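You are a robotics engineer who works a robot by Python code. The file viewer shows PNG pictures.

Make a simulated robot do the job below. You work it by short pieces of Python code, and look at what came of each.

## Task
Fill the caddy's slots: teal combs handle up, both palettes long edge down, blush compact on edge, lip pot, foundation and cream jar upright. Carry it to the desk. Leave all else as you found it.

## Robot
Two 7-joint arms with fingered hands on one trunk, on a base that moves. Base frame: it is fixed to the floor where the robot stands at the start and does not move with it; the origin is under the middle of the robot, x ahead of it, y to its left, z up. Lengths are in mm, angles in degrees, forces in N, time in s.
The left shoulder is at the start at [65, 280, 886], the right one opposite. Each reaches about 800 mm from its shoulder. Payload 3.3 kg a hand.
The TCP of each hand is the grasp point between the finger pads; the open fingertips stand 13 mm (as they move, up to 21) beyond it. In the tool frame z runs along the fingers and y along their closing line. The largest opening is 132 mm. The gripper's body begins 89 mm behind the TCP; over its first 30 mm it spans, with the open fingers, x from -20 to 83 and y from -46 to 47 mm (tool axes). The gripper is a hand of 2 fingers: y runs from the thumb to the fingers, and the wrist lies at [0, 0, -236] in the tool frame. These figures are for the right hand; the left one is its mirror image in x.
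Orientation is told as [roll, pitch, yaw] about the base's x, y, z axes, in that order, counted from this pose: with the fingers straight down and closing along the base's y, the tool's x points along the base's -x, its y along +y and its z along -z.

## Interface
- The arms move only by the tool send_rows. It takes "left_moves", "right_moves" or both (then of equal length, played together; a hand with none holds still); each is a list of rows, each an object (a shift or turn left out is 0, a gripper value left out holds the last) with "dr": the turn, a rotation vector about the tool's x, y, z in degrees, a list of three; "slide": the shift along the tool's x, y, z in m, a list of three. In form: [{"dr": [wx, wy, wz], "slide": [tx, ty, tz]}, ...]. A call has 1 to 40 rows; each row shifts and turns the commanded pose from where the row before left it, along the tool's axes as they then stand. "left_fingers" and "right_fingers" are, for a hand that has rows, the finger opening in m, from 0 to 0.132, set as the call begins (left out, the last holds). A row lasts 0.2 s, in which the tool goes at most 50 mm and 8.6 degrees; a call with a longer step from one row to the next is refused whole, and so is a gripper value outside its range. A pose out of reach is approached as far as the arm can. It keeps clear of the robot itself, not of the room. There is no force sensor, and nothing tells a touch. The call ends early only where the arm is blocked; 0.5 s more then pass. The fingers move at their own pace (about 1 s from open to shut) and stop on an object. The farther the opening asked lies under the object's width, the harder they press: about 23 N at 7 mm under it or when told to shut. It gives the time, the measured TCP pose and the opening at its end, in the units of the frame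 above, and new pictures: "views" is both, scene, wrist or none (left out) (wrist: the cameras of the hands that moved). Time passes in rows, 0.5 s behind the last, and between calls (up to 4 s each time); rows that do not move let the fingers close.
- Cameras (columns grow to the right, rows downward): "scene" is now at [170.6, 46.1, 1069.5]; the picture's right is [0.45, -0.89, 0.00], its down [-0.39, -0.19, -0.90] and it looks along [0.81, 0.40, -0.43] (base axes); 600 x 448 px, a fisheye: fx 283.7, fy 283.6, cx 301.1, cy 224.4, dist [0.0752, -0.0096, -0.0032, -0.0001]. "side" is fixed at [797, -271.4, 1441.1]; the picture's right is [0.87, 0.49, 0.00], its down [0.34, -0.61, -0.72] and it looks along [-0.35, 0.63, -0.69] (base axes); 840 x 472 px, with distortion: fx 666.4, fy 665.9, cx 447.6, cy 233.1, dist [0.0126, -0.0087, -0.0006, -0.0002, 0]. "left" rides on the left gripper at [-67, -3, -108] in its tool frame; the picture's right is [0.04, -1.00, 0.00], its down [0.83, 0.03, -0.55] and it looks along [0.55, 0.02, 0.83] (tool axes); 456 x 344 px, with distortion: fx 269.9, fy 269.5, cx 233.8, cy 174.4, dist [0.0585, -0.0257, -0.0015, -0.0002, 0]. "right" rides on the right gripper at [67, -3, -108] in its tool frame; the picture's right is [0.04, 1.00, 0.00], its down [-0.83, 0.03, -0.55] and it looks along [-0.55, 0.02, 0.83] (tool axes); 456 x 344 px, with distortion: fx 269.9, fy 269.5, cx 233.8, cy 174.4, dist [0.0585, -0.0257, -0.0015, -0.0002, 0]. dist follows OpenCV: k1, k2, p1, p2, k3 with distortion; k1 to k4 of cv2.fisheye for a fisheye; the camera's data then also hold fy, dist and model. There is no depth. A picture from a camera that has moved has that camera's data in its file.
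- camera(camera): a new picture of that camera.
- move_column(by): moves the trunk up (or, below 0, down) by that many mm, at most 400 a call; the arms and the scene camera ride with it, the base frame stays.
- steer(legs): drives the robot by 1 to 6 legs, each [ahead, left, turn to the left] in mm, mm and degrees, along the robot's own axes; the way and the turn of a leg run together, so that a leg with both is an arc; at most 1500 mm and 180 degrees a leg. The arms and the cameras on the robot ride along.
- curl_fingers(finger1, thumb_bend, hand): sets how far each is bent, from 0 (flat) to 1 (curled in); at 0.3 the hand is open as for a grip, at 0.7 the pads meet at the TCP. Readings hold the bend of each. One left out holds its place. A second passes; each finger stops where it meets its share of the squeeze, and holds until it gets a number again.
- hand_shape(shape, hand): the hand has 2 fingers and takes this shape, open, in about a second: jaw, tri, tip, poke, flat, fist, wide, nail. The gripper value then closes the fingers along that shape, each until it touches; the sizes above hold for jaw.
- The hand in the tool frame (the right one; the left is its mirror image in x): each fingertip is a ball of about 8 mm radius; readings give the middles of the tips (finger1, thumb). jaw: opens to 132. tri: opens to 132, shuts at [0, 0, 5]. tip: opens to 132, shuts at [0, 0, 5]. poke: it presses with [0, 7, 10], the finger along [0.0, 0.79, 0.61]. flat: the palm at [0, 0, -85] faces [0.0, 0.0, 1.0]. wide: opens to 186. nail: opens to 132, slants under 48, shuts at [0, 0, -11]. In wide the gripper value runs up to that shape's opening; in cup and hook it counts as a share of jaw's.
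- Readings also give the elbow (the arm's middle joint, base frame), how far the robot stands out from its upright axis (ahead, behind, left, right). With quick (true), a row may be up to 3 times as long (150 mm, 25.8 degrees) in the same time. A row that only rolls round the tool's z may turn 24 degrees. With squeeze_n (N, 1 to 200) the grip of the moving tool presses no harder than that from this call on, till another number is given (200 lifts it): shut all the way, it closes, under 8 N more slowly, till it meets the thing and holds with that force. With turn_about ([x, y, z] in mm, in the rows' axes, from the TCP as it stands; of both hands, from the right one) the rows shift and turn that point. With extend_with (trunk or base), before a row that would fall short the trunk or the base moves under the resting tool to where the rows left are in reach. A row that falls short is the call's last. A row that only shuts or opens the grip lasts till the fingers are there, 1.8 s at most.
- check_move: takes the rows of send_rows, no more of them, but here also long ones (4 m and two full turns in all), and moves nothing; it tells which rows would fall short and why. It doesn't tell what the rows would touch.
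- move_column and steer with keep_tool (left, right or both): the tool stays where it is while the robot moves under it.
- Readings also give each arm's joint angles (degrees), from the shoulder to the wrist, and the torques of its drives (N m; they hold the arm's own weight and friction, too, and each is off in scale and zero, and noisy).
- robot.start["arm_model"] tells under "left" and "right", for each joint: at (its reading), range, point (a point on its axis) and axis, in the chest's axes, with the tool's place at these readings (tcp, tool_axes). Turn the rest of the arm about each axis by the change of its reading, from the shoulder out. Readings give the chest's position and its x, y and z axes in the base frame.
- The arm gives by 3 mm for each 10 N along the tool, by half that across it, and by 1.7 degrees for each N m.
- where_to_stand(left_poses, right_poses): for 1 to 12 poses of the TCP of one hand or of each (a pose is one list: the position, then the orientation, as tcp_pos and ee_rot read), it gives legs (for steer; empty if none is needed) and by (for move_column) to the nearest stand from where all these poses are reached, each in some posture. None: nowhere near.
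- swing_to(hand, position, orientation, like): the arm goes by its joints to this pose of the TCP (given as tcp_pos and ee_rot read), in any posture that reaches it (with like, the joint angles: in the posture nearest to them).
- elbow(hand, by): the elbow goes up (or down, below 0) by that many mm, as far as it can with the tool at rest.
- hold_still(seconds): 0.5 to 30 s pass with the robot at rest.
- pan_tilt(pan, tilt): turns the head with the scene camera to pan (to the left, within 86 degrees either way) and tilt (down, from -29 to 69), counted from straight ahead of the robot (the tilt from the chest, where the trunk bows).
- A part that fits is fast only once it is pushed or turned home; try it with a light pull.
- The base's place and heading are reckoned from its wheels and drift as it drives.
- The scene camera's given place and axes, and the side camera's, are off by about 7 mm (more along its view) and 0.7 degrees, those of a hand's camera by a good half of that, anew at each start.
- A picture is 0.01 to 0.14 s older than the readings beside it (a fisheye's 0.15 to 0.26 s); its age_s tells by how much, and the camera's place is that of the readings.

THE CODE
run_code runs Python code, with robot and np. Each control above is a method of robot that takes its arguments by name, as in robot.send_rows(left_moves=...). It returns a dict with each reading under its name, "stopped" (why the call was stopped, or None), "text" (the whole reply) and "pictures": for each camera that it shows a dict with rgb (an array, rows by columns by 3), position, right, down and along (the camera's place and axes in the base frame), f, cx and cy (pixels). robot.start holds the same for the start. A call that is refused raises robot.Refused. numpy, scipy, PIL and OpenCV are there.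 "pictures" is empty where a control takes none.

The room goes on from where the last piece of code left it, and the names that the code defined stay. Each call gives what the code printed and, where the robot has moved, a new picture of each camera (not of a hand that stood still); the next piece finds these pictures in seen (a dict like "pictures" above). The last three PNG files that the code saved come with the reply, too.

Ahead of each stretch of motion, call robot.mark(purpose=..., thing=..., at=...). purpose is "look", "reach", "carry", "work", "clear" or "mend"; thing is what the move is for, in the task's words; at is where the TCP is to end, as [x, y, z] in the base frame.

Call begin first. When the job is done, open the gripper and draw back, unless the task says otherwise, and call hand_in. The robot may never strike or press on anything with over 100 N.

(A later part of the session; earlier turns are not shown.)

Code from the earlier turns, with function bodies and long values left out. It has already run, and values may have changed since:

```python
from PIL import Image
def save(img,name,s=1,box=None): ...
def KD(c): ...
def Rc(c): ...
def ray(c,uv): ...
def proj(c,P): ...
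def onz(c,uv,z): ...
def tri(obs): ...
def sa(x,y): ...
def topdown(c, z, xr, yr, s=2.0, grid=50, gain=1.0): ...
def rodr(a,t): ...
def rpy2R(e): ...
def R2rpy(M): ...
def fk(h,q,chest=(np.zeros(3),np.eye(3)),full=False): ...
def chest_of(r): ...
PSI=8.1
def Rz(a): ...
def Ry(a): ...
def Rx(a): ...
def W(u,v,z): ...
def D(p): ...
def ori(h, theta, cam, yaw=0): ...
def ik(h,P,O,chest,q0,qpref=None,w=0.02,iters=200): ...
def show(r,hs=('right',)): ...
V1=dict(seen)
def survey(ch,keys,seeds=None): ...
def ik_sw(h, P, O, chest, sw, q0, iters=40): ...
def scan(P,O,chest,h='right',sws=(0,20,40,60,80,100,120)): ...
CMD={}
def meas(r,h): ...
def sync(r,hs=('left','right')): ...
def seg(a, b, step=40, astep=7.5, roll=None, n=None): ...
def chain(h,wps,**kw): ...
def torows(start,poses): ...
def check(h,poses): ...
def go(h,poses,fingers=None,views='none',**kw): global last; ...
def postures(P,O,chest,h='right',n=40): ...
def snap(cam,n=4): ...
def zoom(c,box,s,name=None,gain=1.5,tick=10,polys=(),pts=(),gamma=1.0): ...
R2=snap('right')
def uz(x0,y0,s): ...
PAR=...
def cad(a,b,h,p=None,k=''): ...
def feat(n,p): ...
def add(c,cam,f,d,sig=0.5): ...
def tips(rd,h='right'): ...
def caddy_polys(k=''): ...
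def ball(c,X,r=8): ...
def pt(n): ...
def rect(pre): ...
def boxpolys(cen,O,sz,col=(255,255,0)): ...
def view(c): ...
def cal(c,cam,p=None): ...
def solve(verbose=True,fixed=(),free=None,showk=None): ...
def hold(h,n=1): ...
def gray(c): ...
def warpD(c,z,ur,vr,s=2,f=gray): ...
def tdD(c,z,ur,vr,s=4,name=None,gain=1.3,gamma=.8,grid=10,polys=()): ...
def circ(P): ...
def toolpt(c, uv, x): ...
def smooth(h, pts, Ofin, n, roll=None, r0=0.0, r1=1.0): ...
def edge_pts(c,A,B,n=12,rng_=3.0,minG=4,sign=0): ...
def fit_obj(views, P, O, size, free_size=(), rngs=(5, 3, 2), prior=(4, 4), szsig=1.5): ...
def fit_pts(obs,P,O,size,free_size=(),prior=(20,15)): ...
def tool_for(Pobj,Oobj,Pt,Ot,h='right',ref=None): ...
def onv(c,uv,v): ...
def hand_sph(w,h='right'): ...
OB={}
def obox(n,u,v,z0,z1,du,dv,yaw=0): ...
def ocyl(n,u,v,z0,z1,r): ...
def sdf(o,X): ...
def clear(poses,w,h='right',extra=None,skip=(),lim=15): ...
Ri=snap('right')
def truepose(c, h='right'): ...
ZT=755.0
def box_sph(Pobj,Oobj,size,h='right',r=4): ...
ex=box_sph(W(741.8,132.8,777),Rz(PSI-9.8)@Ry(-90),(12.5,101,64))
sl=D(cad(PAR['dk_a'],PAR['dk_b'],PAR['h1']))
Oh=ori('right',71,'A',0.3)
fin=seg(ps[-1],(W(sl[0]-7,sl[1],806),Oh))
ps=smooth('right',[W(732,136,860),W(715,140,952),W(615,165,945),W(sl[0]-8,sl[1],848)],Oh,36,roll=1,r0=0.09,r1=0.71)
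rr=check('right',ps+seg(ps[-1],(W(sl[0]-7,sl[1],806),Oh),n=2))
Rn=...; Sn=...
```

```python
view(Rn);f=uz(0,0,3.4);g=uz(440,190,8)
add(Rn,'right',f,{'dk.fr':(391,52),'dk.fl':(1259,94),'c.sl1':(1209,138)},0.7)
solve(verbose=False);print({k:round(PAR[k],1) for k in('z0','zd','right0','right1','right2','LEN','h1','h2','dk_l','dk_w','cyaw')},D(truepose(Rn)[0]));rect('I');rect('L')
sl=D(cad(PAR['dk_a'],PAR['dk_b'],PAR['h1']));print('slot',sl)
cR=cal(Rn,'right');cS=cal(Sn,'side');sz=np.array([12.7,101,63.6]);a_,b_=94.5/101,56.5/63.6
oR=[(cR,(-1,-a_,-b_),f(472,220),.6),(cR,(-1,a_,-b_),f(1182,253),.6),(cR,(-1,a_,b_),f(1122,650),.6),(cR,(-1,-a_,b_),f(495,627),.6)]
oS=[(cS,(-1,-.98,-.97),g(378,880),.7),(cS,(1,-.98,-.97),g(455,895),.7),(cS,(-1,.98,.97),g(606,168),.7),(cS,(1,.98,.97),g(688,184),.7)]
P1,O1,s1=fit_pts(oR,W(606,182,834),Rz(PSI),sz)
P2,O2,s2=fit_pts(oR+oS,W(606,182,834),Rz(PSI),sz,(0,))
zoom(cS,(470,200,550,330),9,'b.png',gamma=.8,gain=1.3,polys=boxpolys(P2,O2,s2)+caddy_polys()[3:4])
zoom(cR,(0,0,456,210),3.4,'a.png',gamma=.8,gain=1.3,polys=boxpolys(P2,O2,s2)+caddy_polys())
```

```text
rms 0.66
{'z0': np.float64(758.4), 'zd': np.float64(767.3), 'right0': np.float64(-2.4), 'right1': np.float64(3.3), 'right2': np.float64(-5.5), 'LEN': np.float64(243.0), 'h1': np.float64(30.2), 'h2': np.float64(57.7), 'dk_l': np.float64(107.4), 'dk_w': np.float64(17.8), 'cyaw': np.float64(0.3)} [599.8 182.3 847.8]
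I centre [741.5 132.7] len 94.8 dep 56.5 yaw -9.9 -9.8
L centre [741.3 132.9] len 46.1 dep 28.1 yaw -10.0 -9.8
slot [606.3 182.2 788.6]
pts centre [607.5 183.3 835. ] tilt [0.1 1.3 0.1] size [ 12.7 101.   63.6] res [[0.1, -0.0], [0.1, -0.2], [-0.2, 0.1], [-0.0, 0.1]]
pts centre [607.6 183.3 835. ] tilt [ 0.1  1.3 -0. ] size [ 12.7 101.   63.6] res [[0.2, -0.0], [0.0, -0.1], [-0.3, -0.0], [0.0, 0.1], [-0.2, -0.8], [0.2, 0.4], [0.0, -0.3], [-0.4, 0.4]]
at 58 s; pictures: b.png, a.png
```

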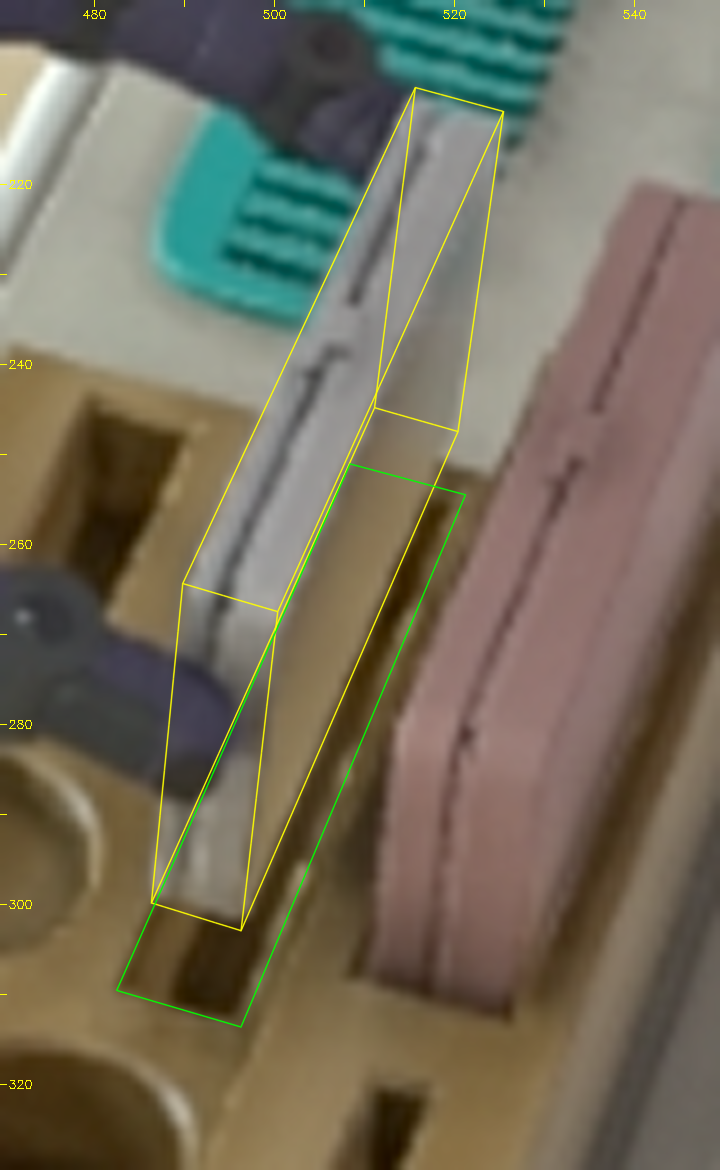

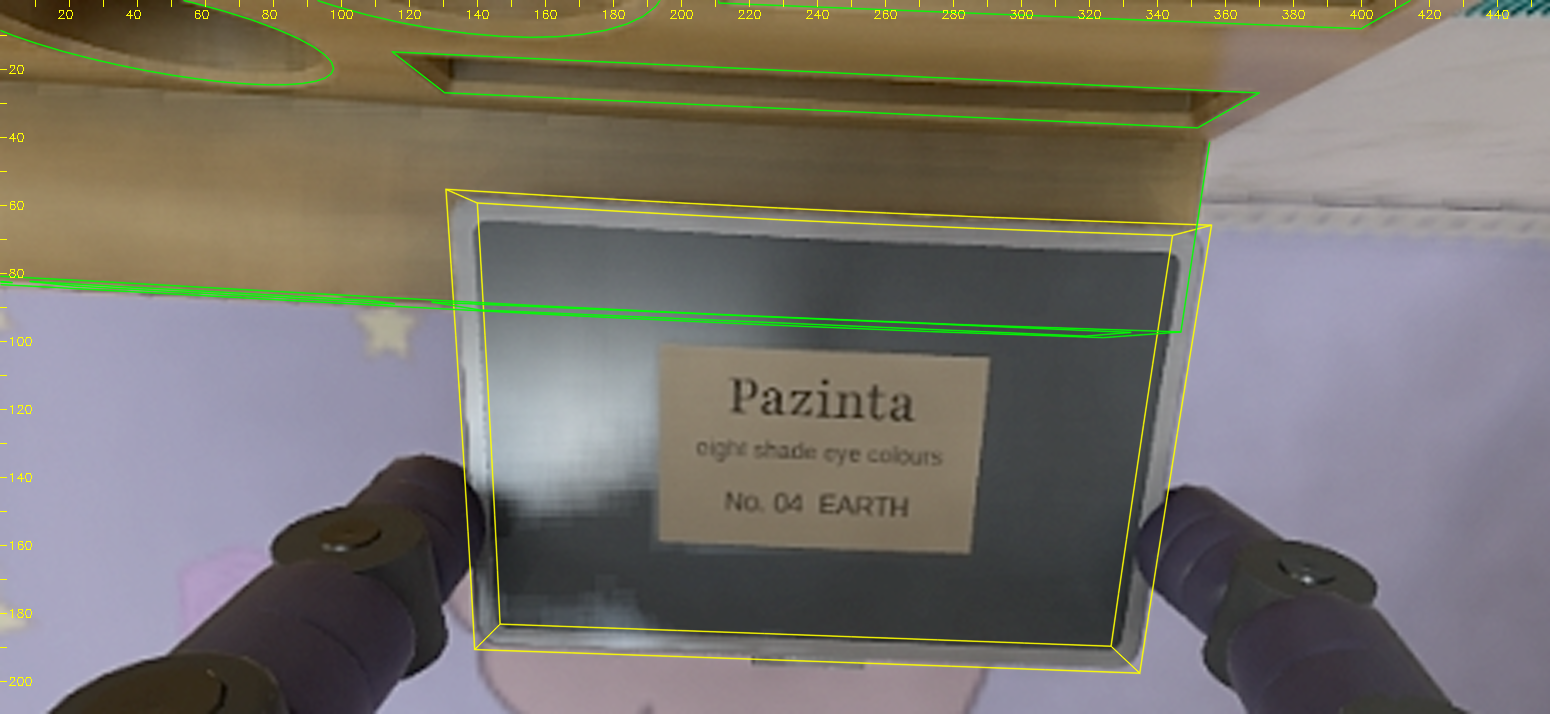

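```python
Ocad=Rz(PSI+PAR['cyaw'])
tgt=tool_for(P2,O2,W(606.3,182.2,788.6+31.5+5),Ocad)
r=go('right',chain('right',[(*tgt,{'n':2}),(tgt[0]-[0,0,15],tgt[1],{'step':4})]))
Ro=snap('right',2);So=snap('side',2)
zoom(cal(Ro,'right'),(0,0,456,210),3.4,'a.png',gamma=.8,gain=1.3,polys=caddy_polys()[3:4])
zoom(cal(So,'side'),(440,190,580,350),6,'b.png',gamma=.8,gain=1.3)
```

```text
stopped: None t 59.3
right tcpD [597.5 180.9 822.8] rot [1.1, -72.0, 7.3] w 97.6 tips [[0.5, 54.8, 6.4], [-0.4, -56.2, 4.0]] q [22.3, 51.1, -82.6, 120.5, 67.2, -38.5, -62.6] tq [6.0, 5.48, 4.15, 2.18, 0.6, 0.63, -0.11] elbD [250.4 -13.1 958.9]
base [78.4, 493.2, 8.0] chest [91.2, 491.3, 1148.8] [0.9886, 0.1443, -0.0419] travel [-431.0, 330.0]
errD [ 0.7 -0.1 -0. ] ang 0.64
at 59 s; pictures: scene, right, side, a.png, b.png
```

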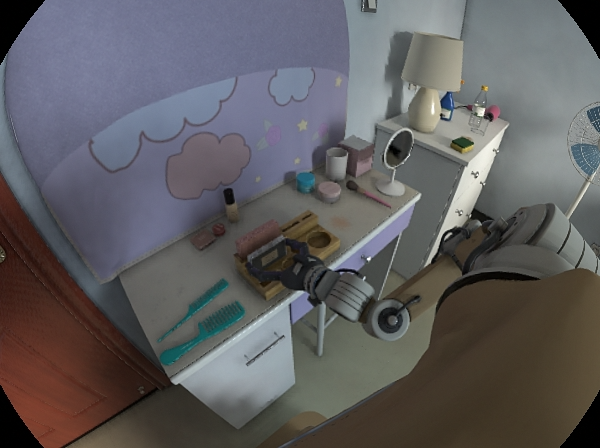

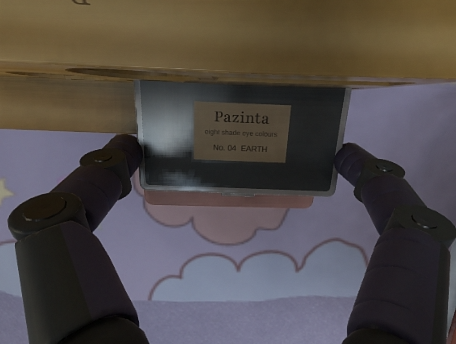

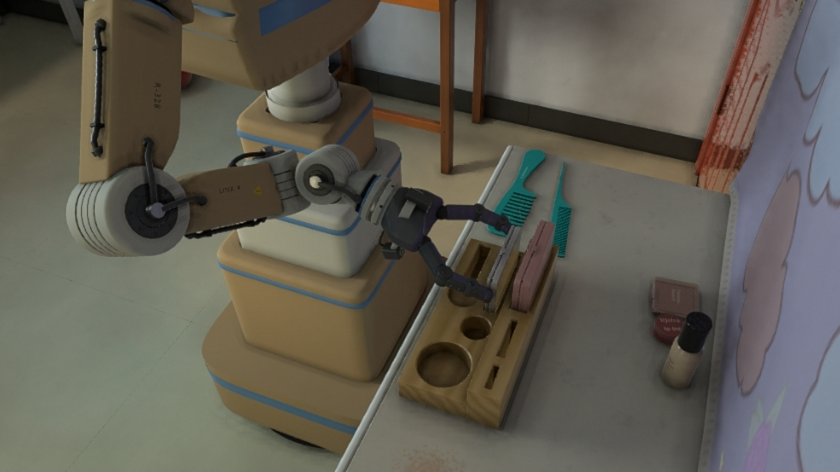

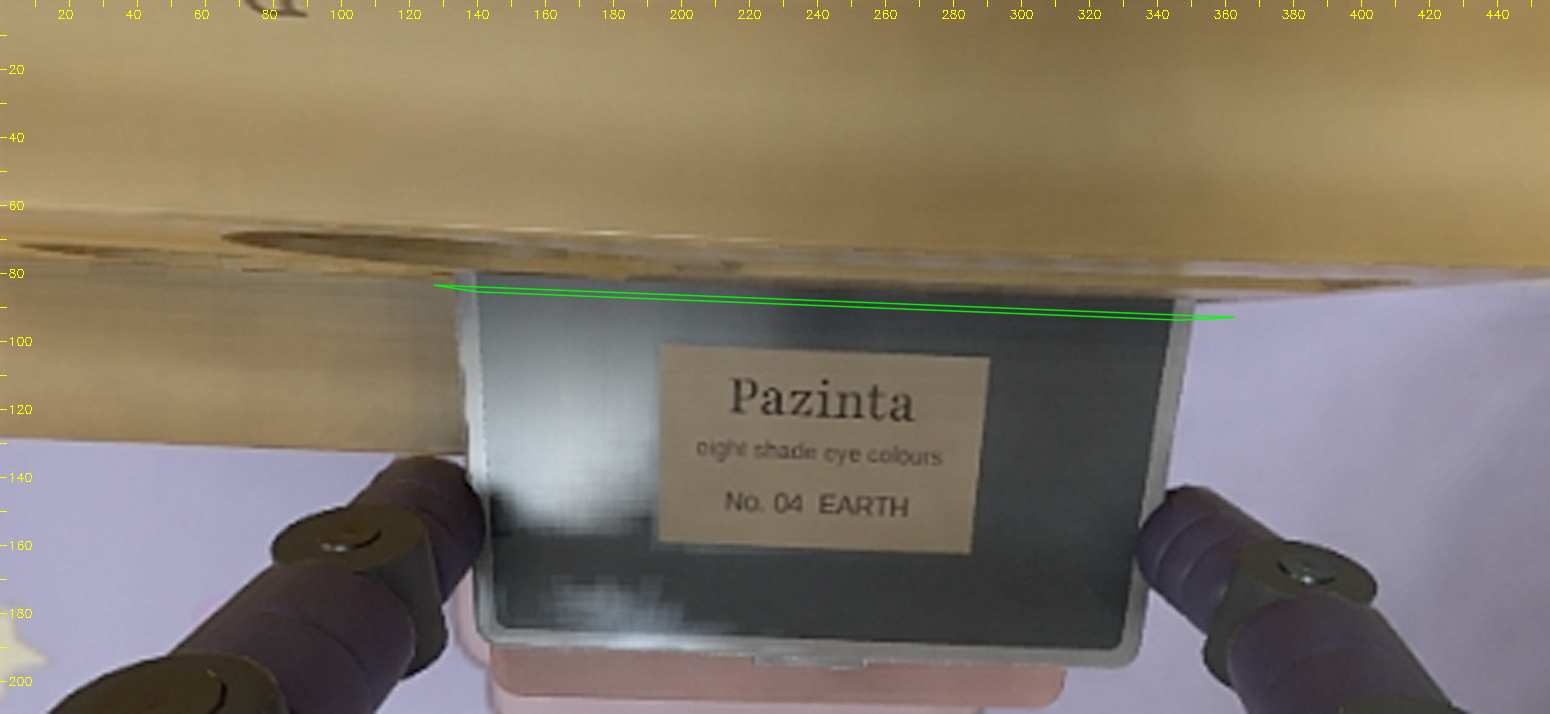

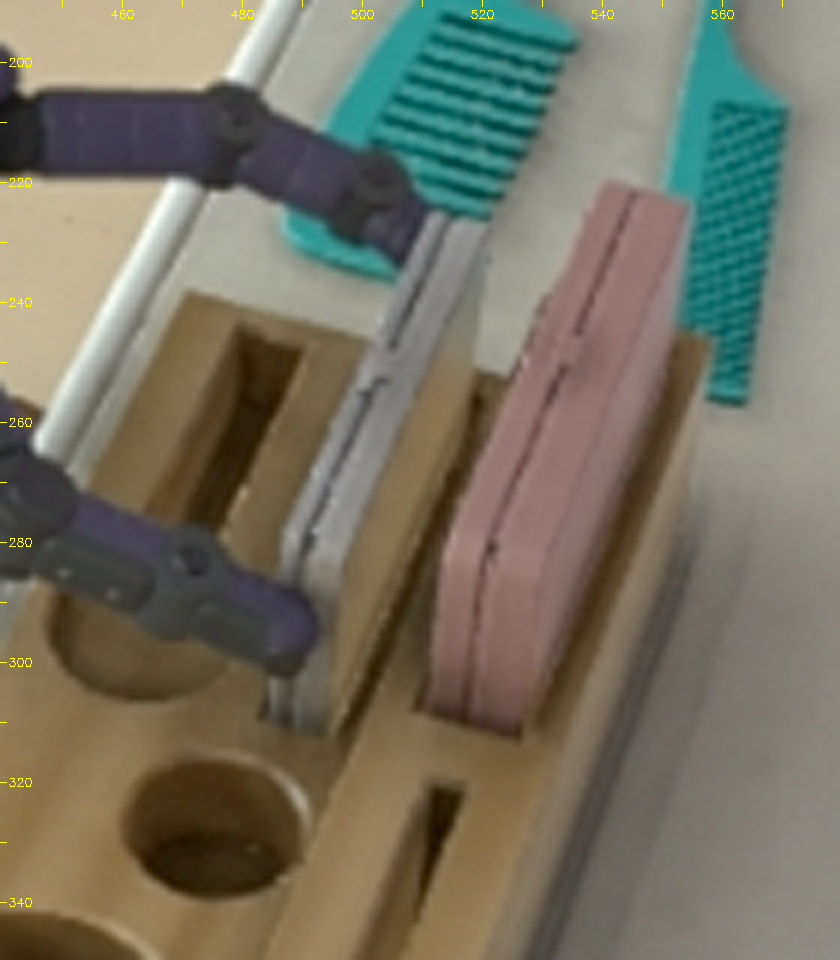

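```python
Pc,Oc=CMD['right']
r=go('right',chain('right',[(Pc+W(0,0.3,-11),Oc,{'n':2}),(Pc+W(0,0.3,-17),Oc,{'n':2})]))
Rp=snap('right',1)
robot.mark(purpose='clear',thing='dark palette',at=W(580,182,870).round().tolist())
r=go('right',hold('right',2),fingers=114)
Rq=snap('right',1);Sq=snap('side',4)
a=zoom(Rp,(60,80,400,220),3,gamma=.8,gain=1.3);b=zoom(Rq,(60,80,400,220),3,gamma=.8,gain=1.3);Image.fromarray(np.vstack([a,b])).save('a.png')
obox('dark',606.3,182.2,760,824,12.7,101)
ims=[tdD(cal(c,n),768,(775,875),(170,305),6) for c,n in((R2,'right'),(Ri,'right'),(Sq,'side'),(V1['right'],'right'))]
Image.fromarray(np.vstack([np.hstack(ims[:2]),np.hstack(ims[2:])])).save('b.png')
zoom(cal(Sq,'side'),(630,265,730,400),9,'c.png',gamma=.8,gain=1.3)
```

```text
stopped: None t 60.4
right tcpD [597.6 182.  806.9] rot [0.9, -72.0, 7.3] w 97.6 tips [[0.5, 54.8, 6.4], [-0.4, -56.2, 4.0]] q [21.5, 49.8, -83.0, 116.7, 66.3, -36.6, -60.2] tq [5.81, 5.16, 3.74, 2.51, 0.49, 0.62, -0.06] elbD [250.  -10.1 952.5]
base [78.4, 493.2, 8.0] chest [91.2, 491.2, 1148.8] [0.9886, 0.1443, -0.0419] travel [-431.0, 330.0]
errD [0.8 0.7 1.1] ang 0.72
stopped: None t 61.7
right tcpD [597.6 182.2 807.2] rot [1.0, -72.0, 7.3] w 114.1 tips [[-0.2, 63.9, 5.8], [0.2, -65.7, 4.3]] q [21.5, 49.9, -83.0, 116.7, 66.3, -36.6, -60.2] tq [6.26, 5.81, 3.68, 2.16, 0.58, 0.49, -0.05] elbD [252.1 -10.1 952.4]
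base [78.4, 493.2, 8.0] chest [91.1, 491.3, 1148.8] [0.9886, 0.1443, -0.0419] travel [-431.0, 330.0]
errD [0.9 0.9 1.4] ang 0.67
at 62 s; pictures: scene, right, side, a.png, b.png, c.png
```

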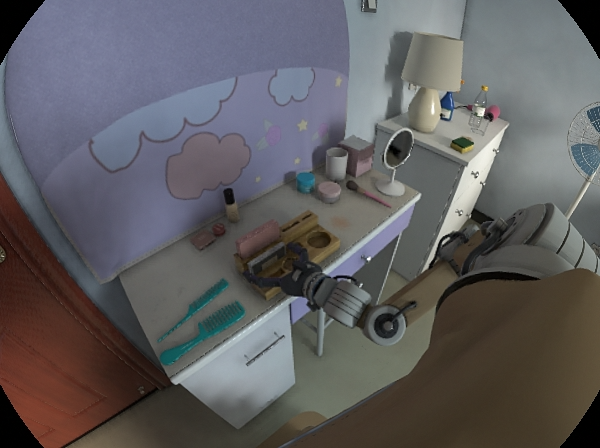

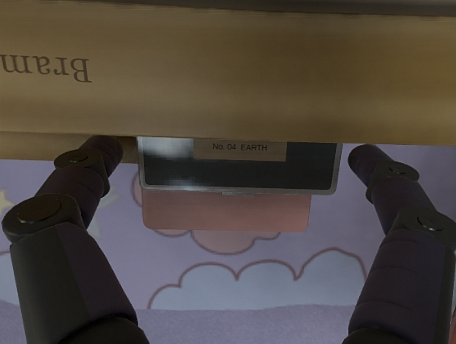

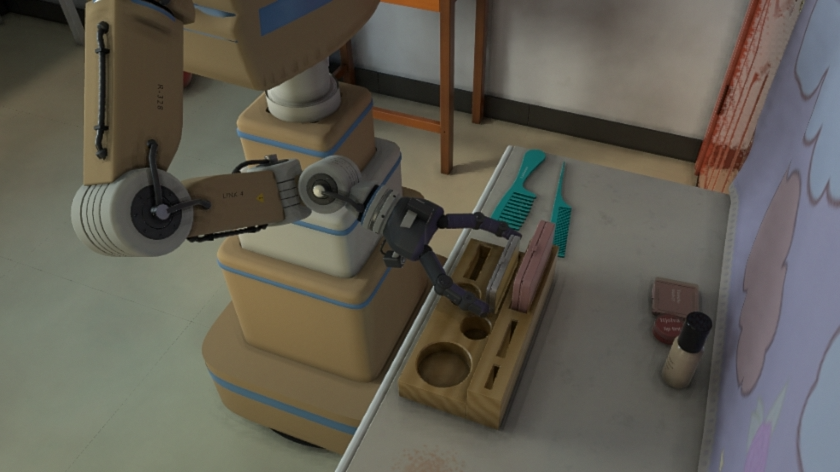

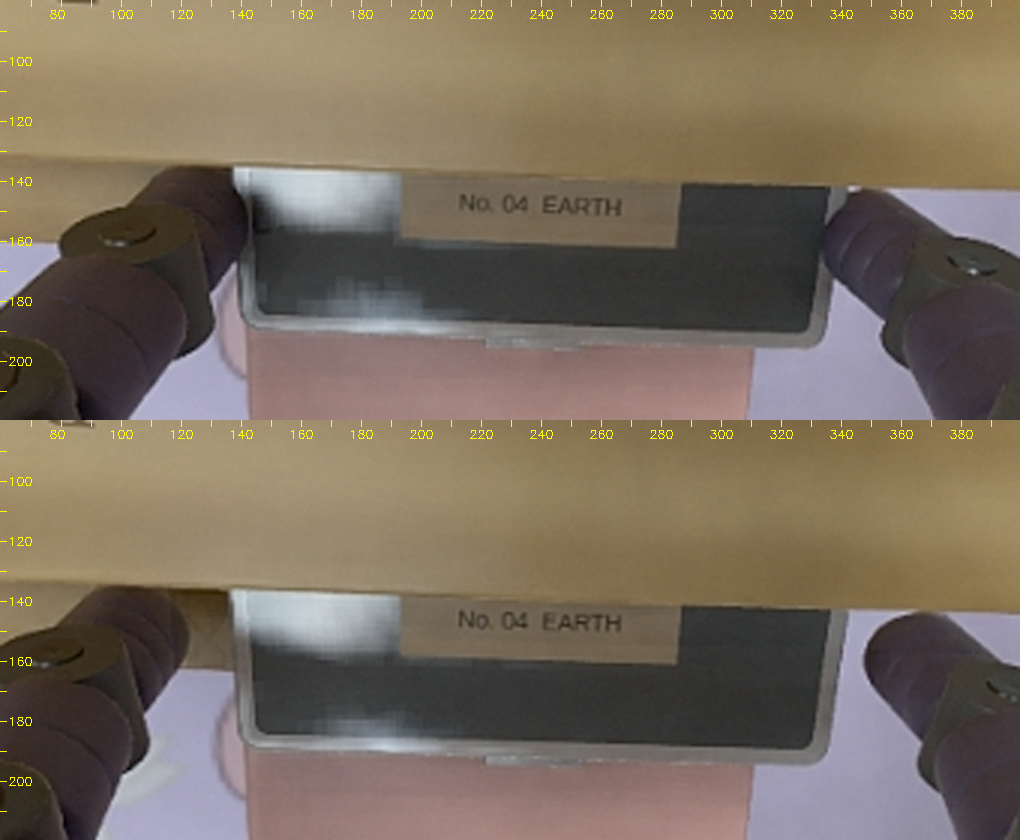

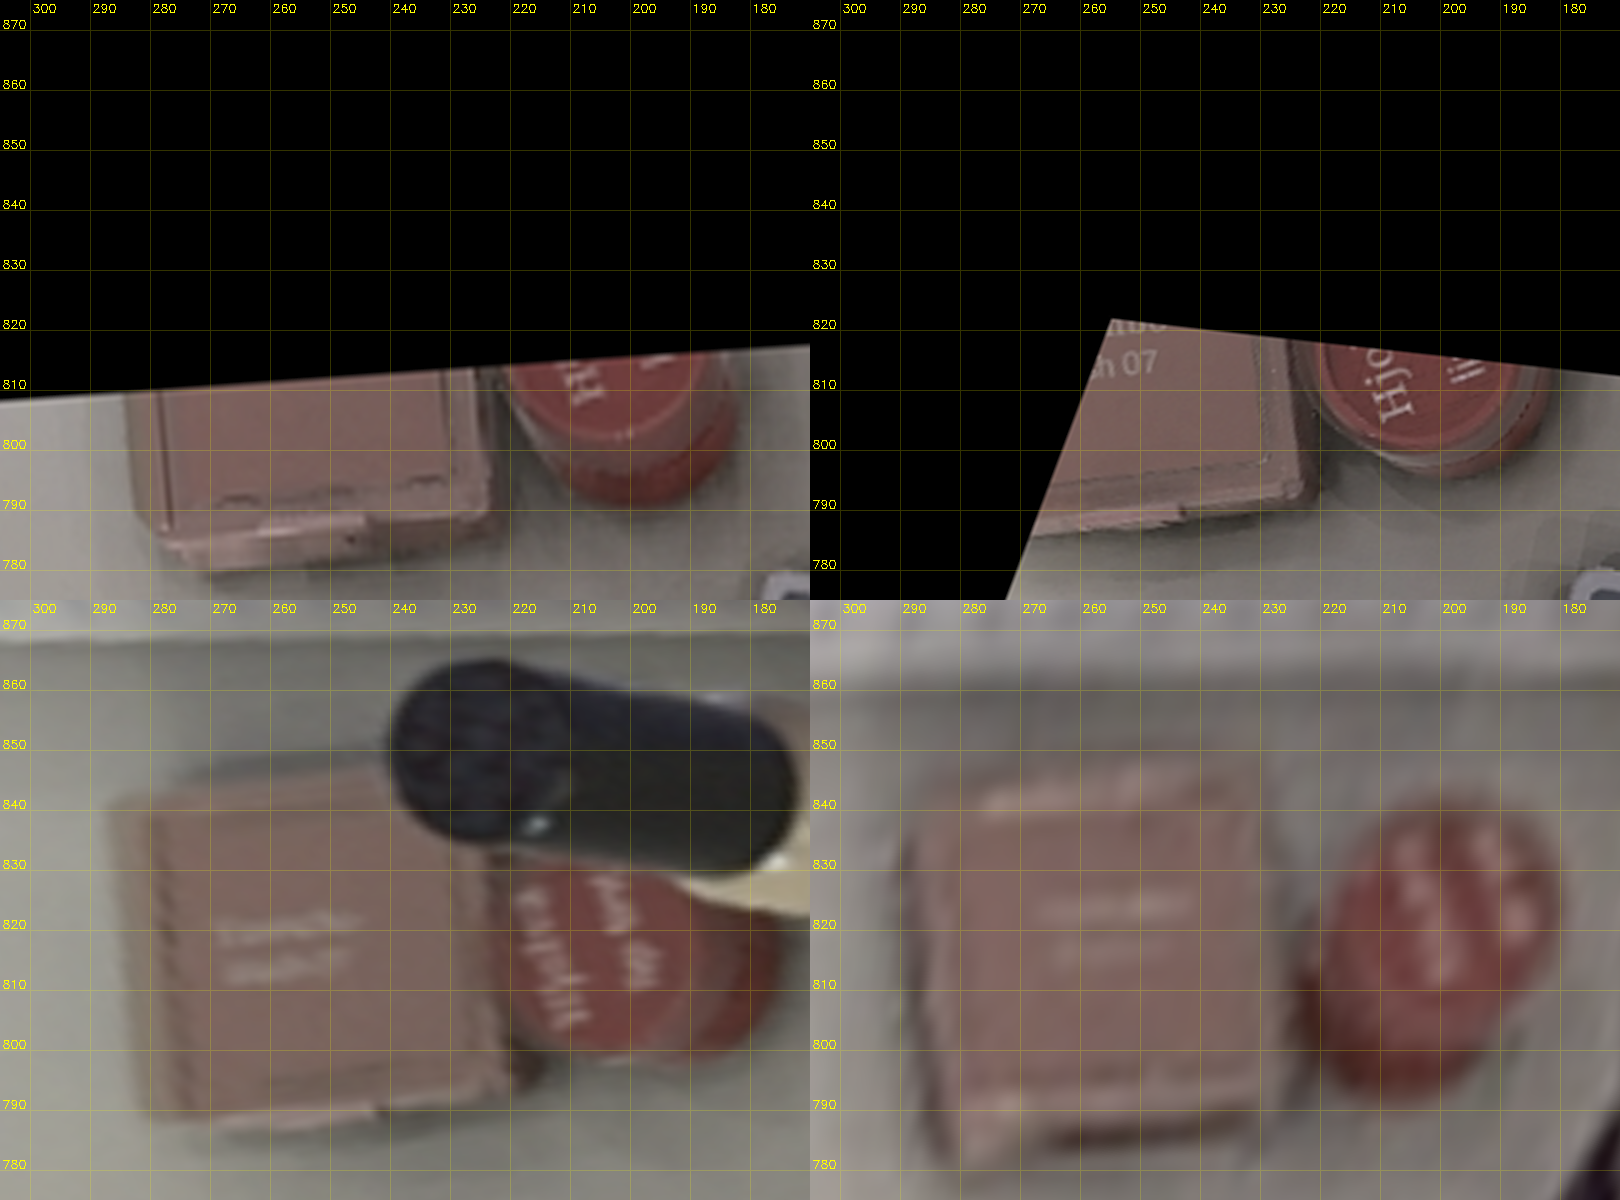

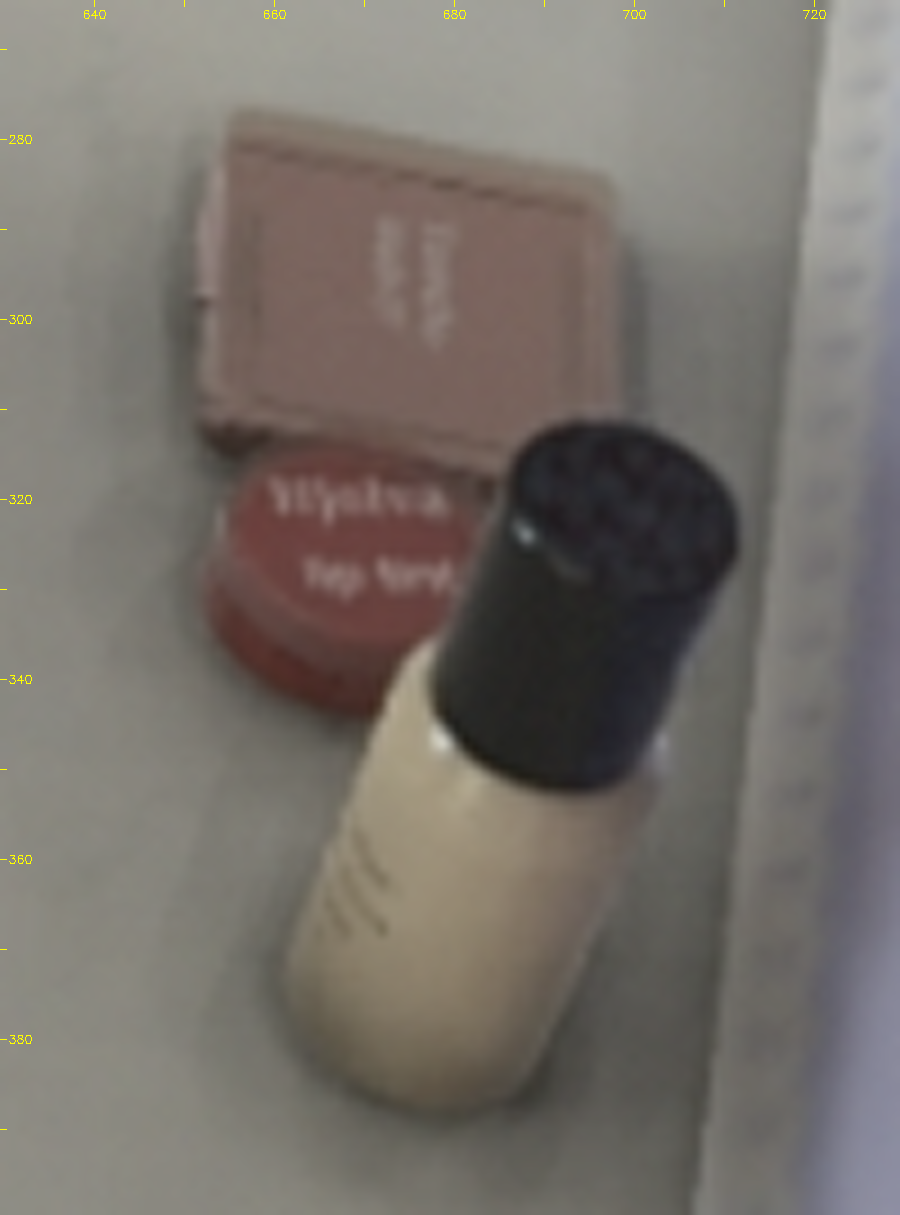

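```python
obox('wall',922,100,700,1800,100,1500);obox('blush',817.5,256,ZT,768,58,60,6);ocyl('lip',817,202,ZT,775,18.5)
obox('pink',643.4,177.3,773,864,20,111);obox('cad1',582.5,119.5,ZT,788.6,82,243);obox('cad2',642.5,119.5,ZT,816,38,243)
Ob=ori('right',40,'B',6)
ps=smooth('right',[W(585,182,850),W(615,200,935),W(720,235,925),W(775,252,812)],Ob,32,roll=-1,r0=0.12,r1=0.92)
clear(ps[:8],114,lim=20);clear(ps[8:],80,lim=25)
Pg=W(807,255,763)-5*Ob[:,2]
rr=check('right',ps+seg(ps[-1],(Pg,Ob),n=2))
```

```text
max step 15.486197783924746 max turn 7.43771279482331
clear {'cad1': (19.3, 0, [0.0, -65.0, 5.0]), 'cad2': (18.1, 0, [0.0, -65.0, 5.0]), 'dark': (6.6, 0, [0.0, 65.0, 5.0])}
clear {'pink': (17.0, 8, [0.0, 48.0, 5.0])}
34 right hand would fall short: row 14 (row 14: joint 5, 7 at its end (1 is at the shoulder); short by 7.0 mm and 4.0 degrees; another posture of the arm reaches the last pose; with extend_with the robot looks for a place from which the rows are in reach)
right fingertips at the last pose, as now bent (base frame): [[780.0, 304.0, 763.0], [747.0, 430.0, 765.0]]
at 62 s; pictures: scene, side
```

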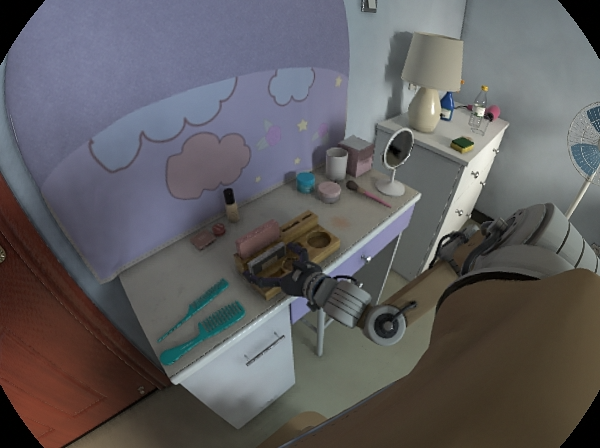

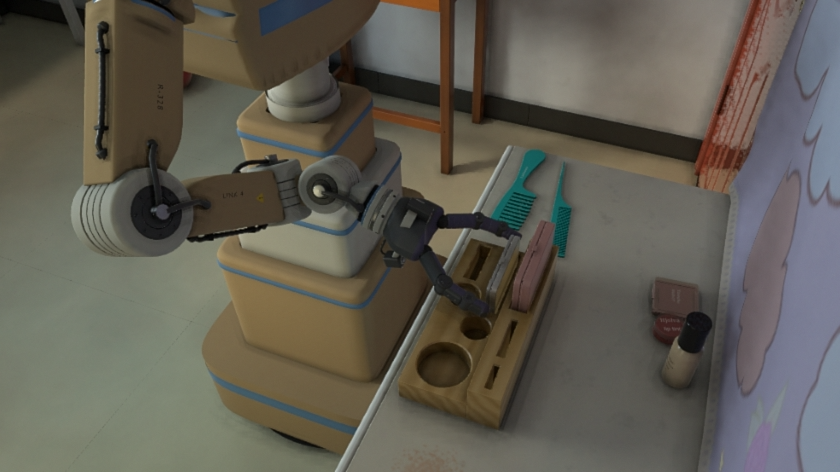

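```python
ok=False
for a,n in((0.28,34),(0.36,36)):
    ps=smooth('right',[W(588,182,850),W(625,195,925),W(725,230,925),W(775,252,815)],Ob,n,roll=-1,r0=a,r1=0.97)
    clear(ps[:8],114,lim=20);clear(ps[8:],80,lim=25)
    rr=check('right',ps+seg(ps[-1],(Pg,Ob),n=2))
    if 'every row' in rr['text']:ok=True;break
if ok:
    r=go('right',ps[:5])
    robot.mark(purpose='reach',thing='blush compact',at=Pg.round().tolist())
    r=go('right',ps[5:],fingers=70)
    Rr=snap('right');Sr=snap('side')
    zoom(cal(Rr,'right'),(0,0,456,344),3.4,'a.png',gamma=.8,gain=1.3)
    tdD(cal(Rr,'right'),768,(770,880),(110,305),7,'b.png')
```

```text
max step 14.552819972447248 max turn 7.995515169384602
clear {'cad1': (18.5, 0, [0.0, -65.0, 5.0]), 'cad2': (17.0, 0, [0.0, -65.0, 5.0]), 'dark': (6.4, 0, [0.0, 65.0, 5.0])}
clear {'pink': (14.8, 8, [0.0, 48.0, 5.0])}
36 every row is in reach
right fingertips at the last pose, as now bent (base frame): [[780.0, 305.0, 762.0], [747.0, 430.0, 764.0]]
stopped: None t 63.2
right tcpD [588.1 181.3 856.1] rot [0.1, -72.2, 8.3] w 114.3 tips [[-0.2, 63.9, 5.8], [0.2, -65.7, 4.3]] q [22.5, 52.4, -82.0, 128.8, 72.1, -41.6, -71.3] tq [5.81, 5.13, 3.88, 2.22, 0.39, 0.58, -0.1] elbD [250.1 -19.2 963. ]
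base [78.4, 493.2, 8.0] chest [91.6, 491.7, 1149.0] [0.9887, 0.1443, -0.0415] travel [-431.0, 330.0]
errD [-0.4 -0.8 -1.6] ang 0.33
stopped: None t 69.8
right tcpD [775.2 252.4 814.2] rot [-0.3, 39.8, -166.1] w 70.3 tips [[0.1, 43.2, 5.4], [-0.2, -43.7, 4.6]] q [80.7, 28.4, -91.9, 73.1, -44.4, -29.7, -153.3] tq [16.34, 1.86, 6.0, -0.74, 0.77, -0.31, -0.04] elbD [ 441.4   85.3 1091.8]
base [78.4, 493.2, 8.0] chest [92.1, 492.3, 1147.0] [0.9886, 0.1443, -0.0433] travel [-431.0, 330.0]
errD [ 0.2  0.4 -0.8] ang 0.31
at 70 s; pictures: scene, right, side, a.png, b.png
```

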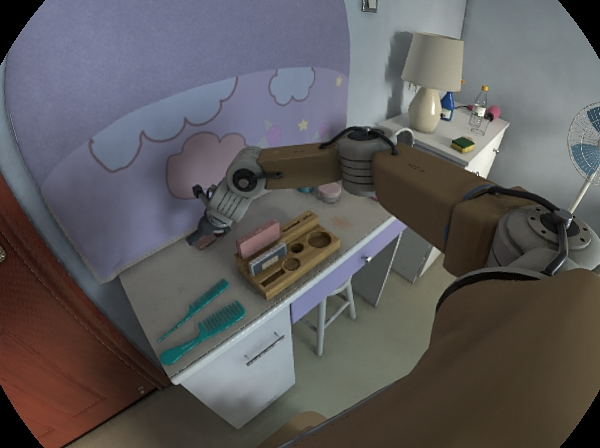

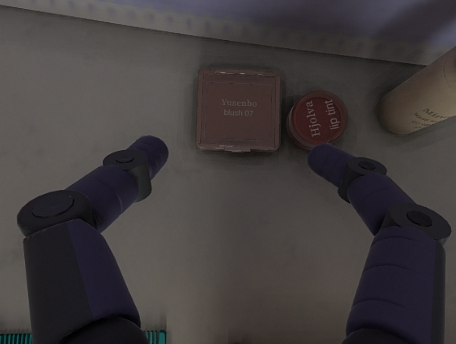

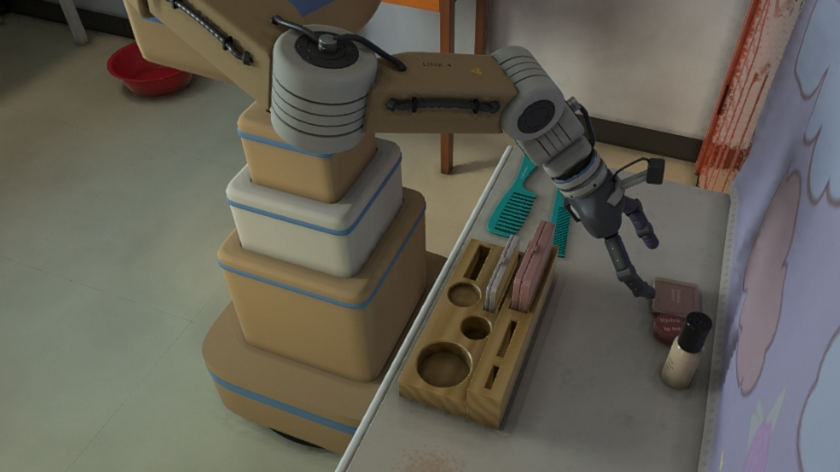

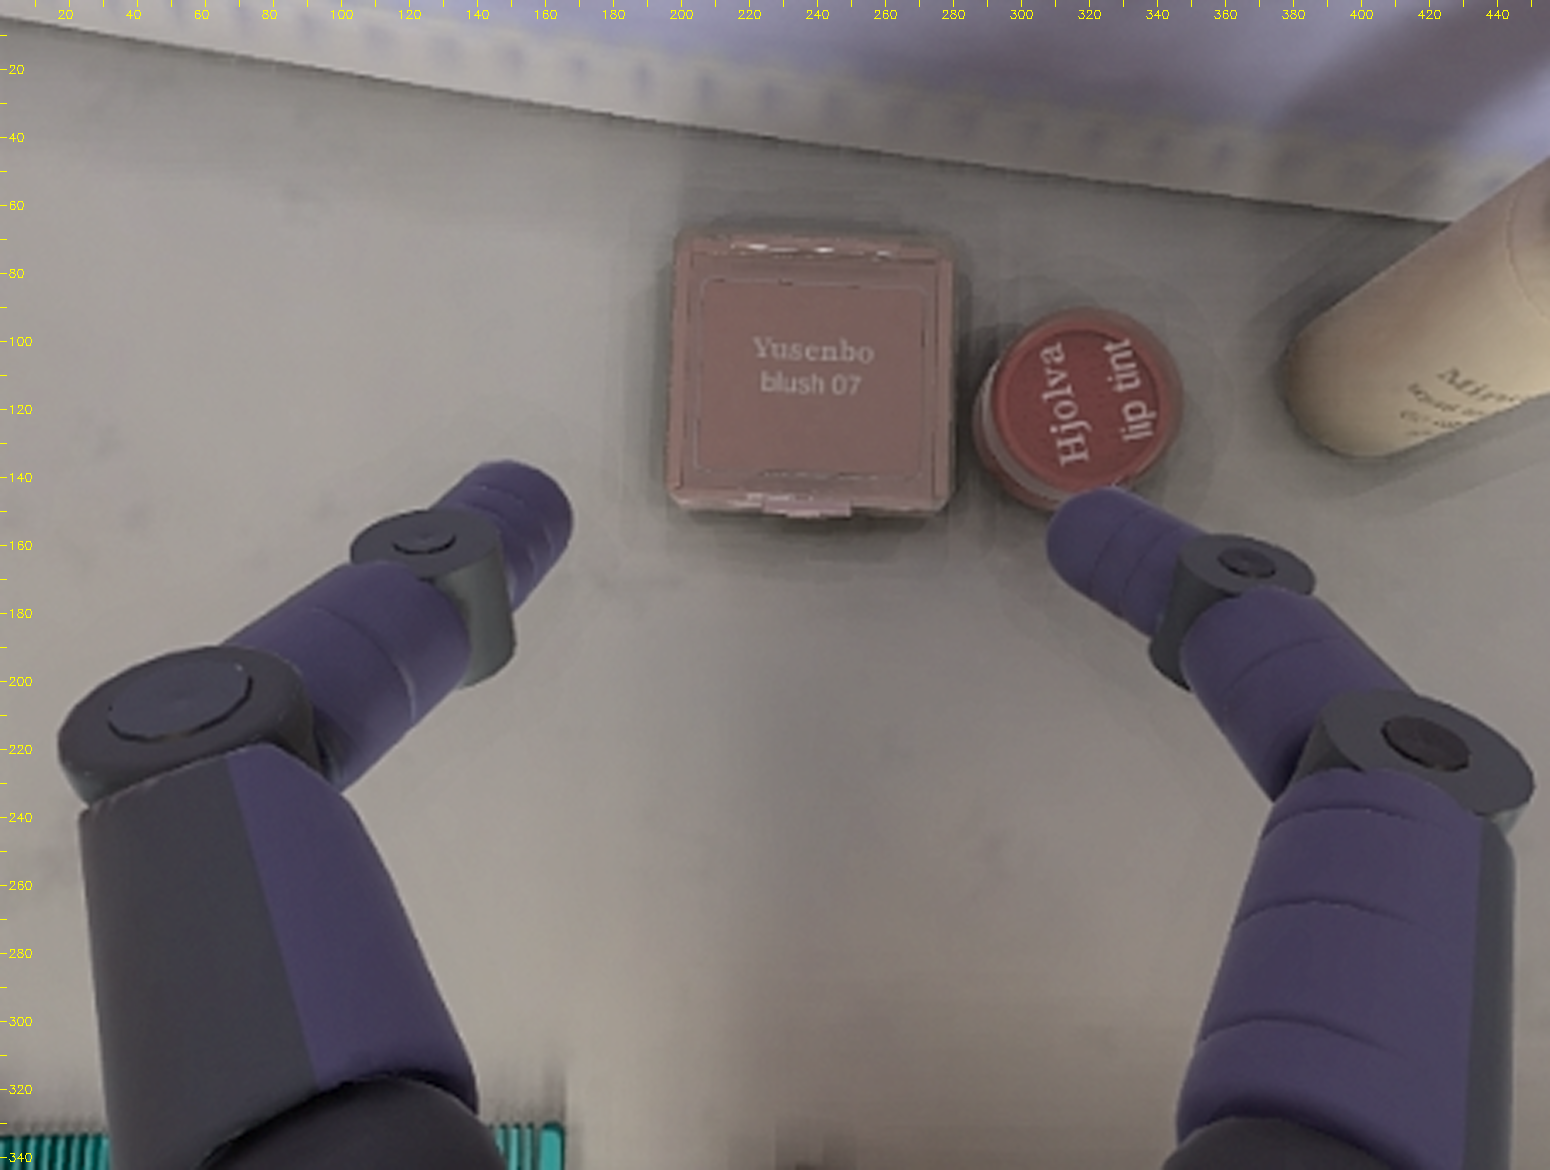

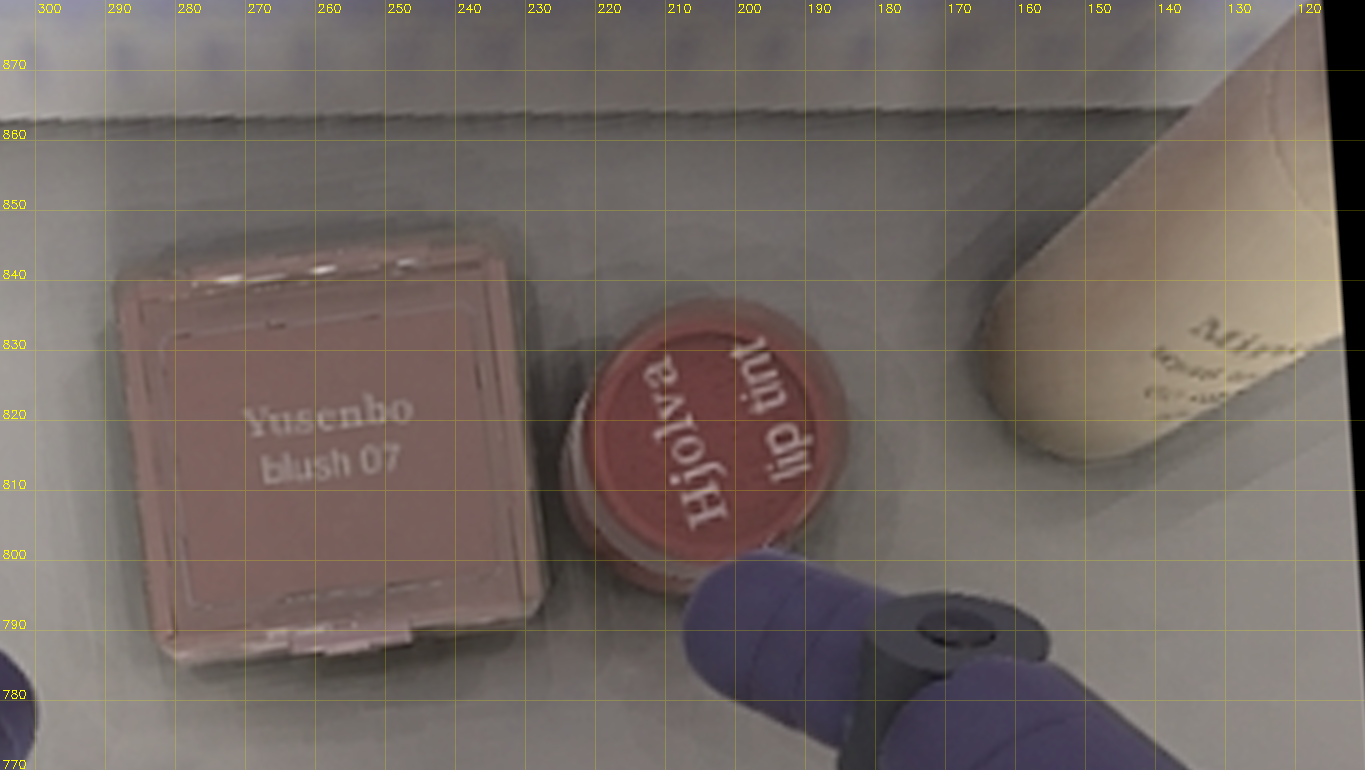

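```python
d6=np.array([np.cos(np.radians(6)),np.sin(np.radians(6)),0])
tp=np.array([816.5,257.6,763.6])-17*d6
Pg=W(*tp)-5*Ob[:,2]
Pa=Pg-W(*(15*d6))
r=go('right',chain('right',[(Pa+[0,0,14],Ob,{'step':16}),(Pa+[0,0,1.5],Ob,{'step':7})]),fingers=66)
Rs=snap('right',2);t=tips(r);print([D(x) for x in t])
zoom(cal(Rs,'right'),(60,0,400,240),4,'a.png',gamma=.8,gain=1.3)
tdD(cal(Rs,'right'),768,(770,860),(170,320),7,'b.png');
```

```text
stopped: None t 71.3
right tcpD [781.9 254.5 767.5] rot [-0.3, 39.8, -166.2] w 65.1 tips [[0.0, 39.3, 4.9], [-0.2, -40.9, 4.8]] q [77.0, 24.8, -97.2, 65.2, -35.3, -26.8, -156.5] tq [16.71, 1.91, 5.62, -0.77, 0.68, -0.31, -0.04] elbD [ 446.8  100.1 1071.2]
base [78.4, 493.2, 8.0] chest [92.1, 492.5, 1147.4] [0.9886, 0.1443, -0.0432] travel [-431.0, 330.0]
errD [ 0.4  0.6 -1.4] ang 0.32
[array([789. , 215.7, 763.6]), array([780.6, 295.5, 763.8])]
at 71 s; pictures: scene, right, side, a.png, b.png
```

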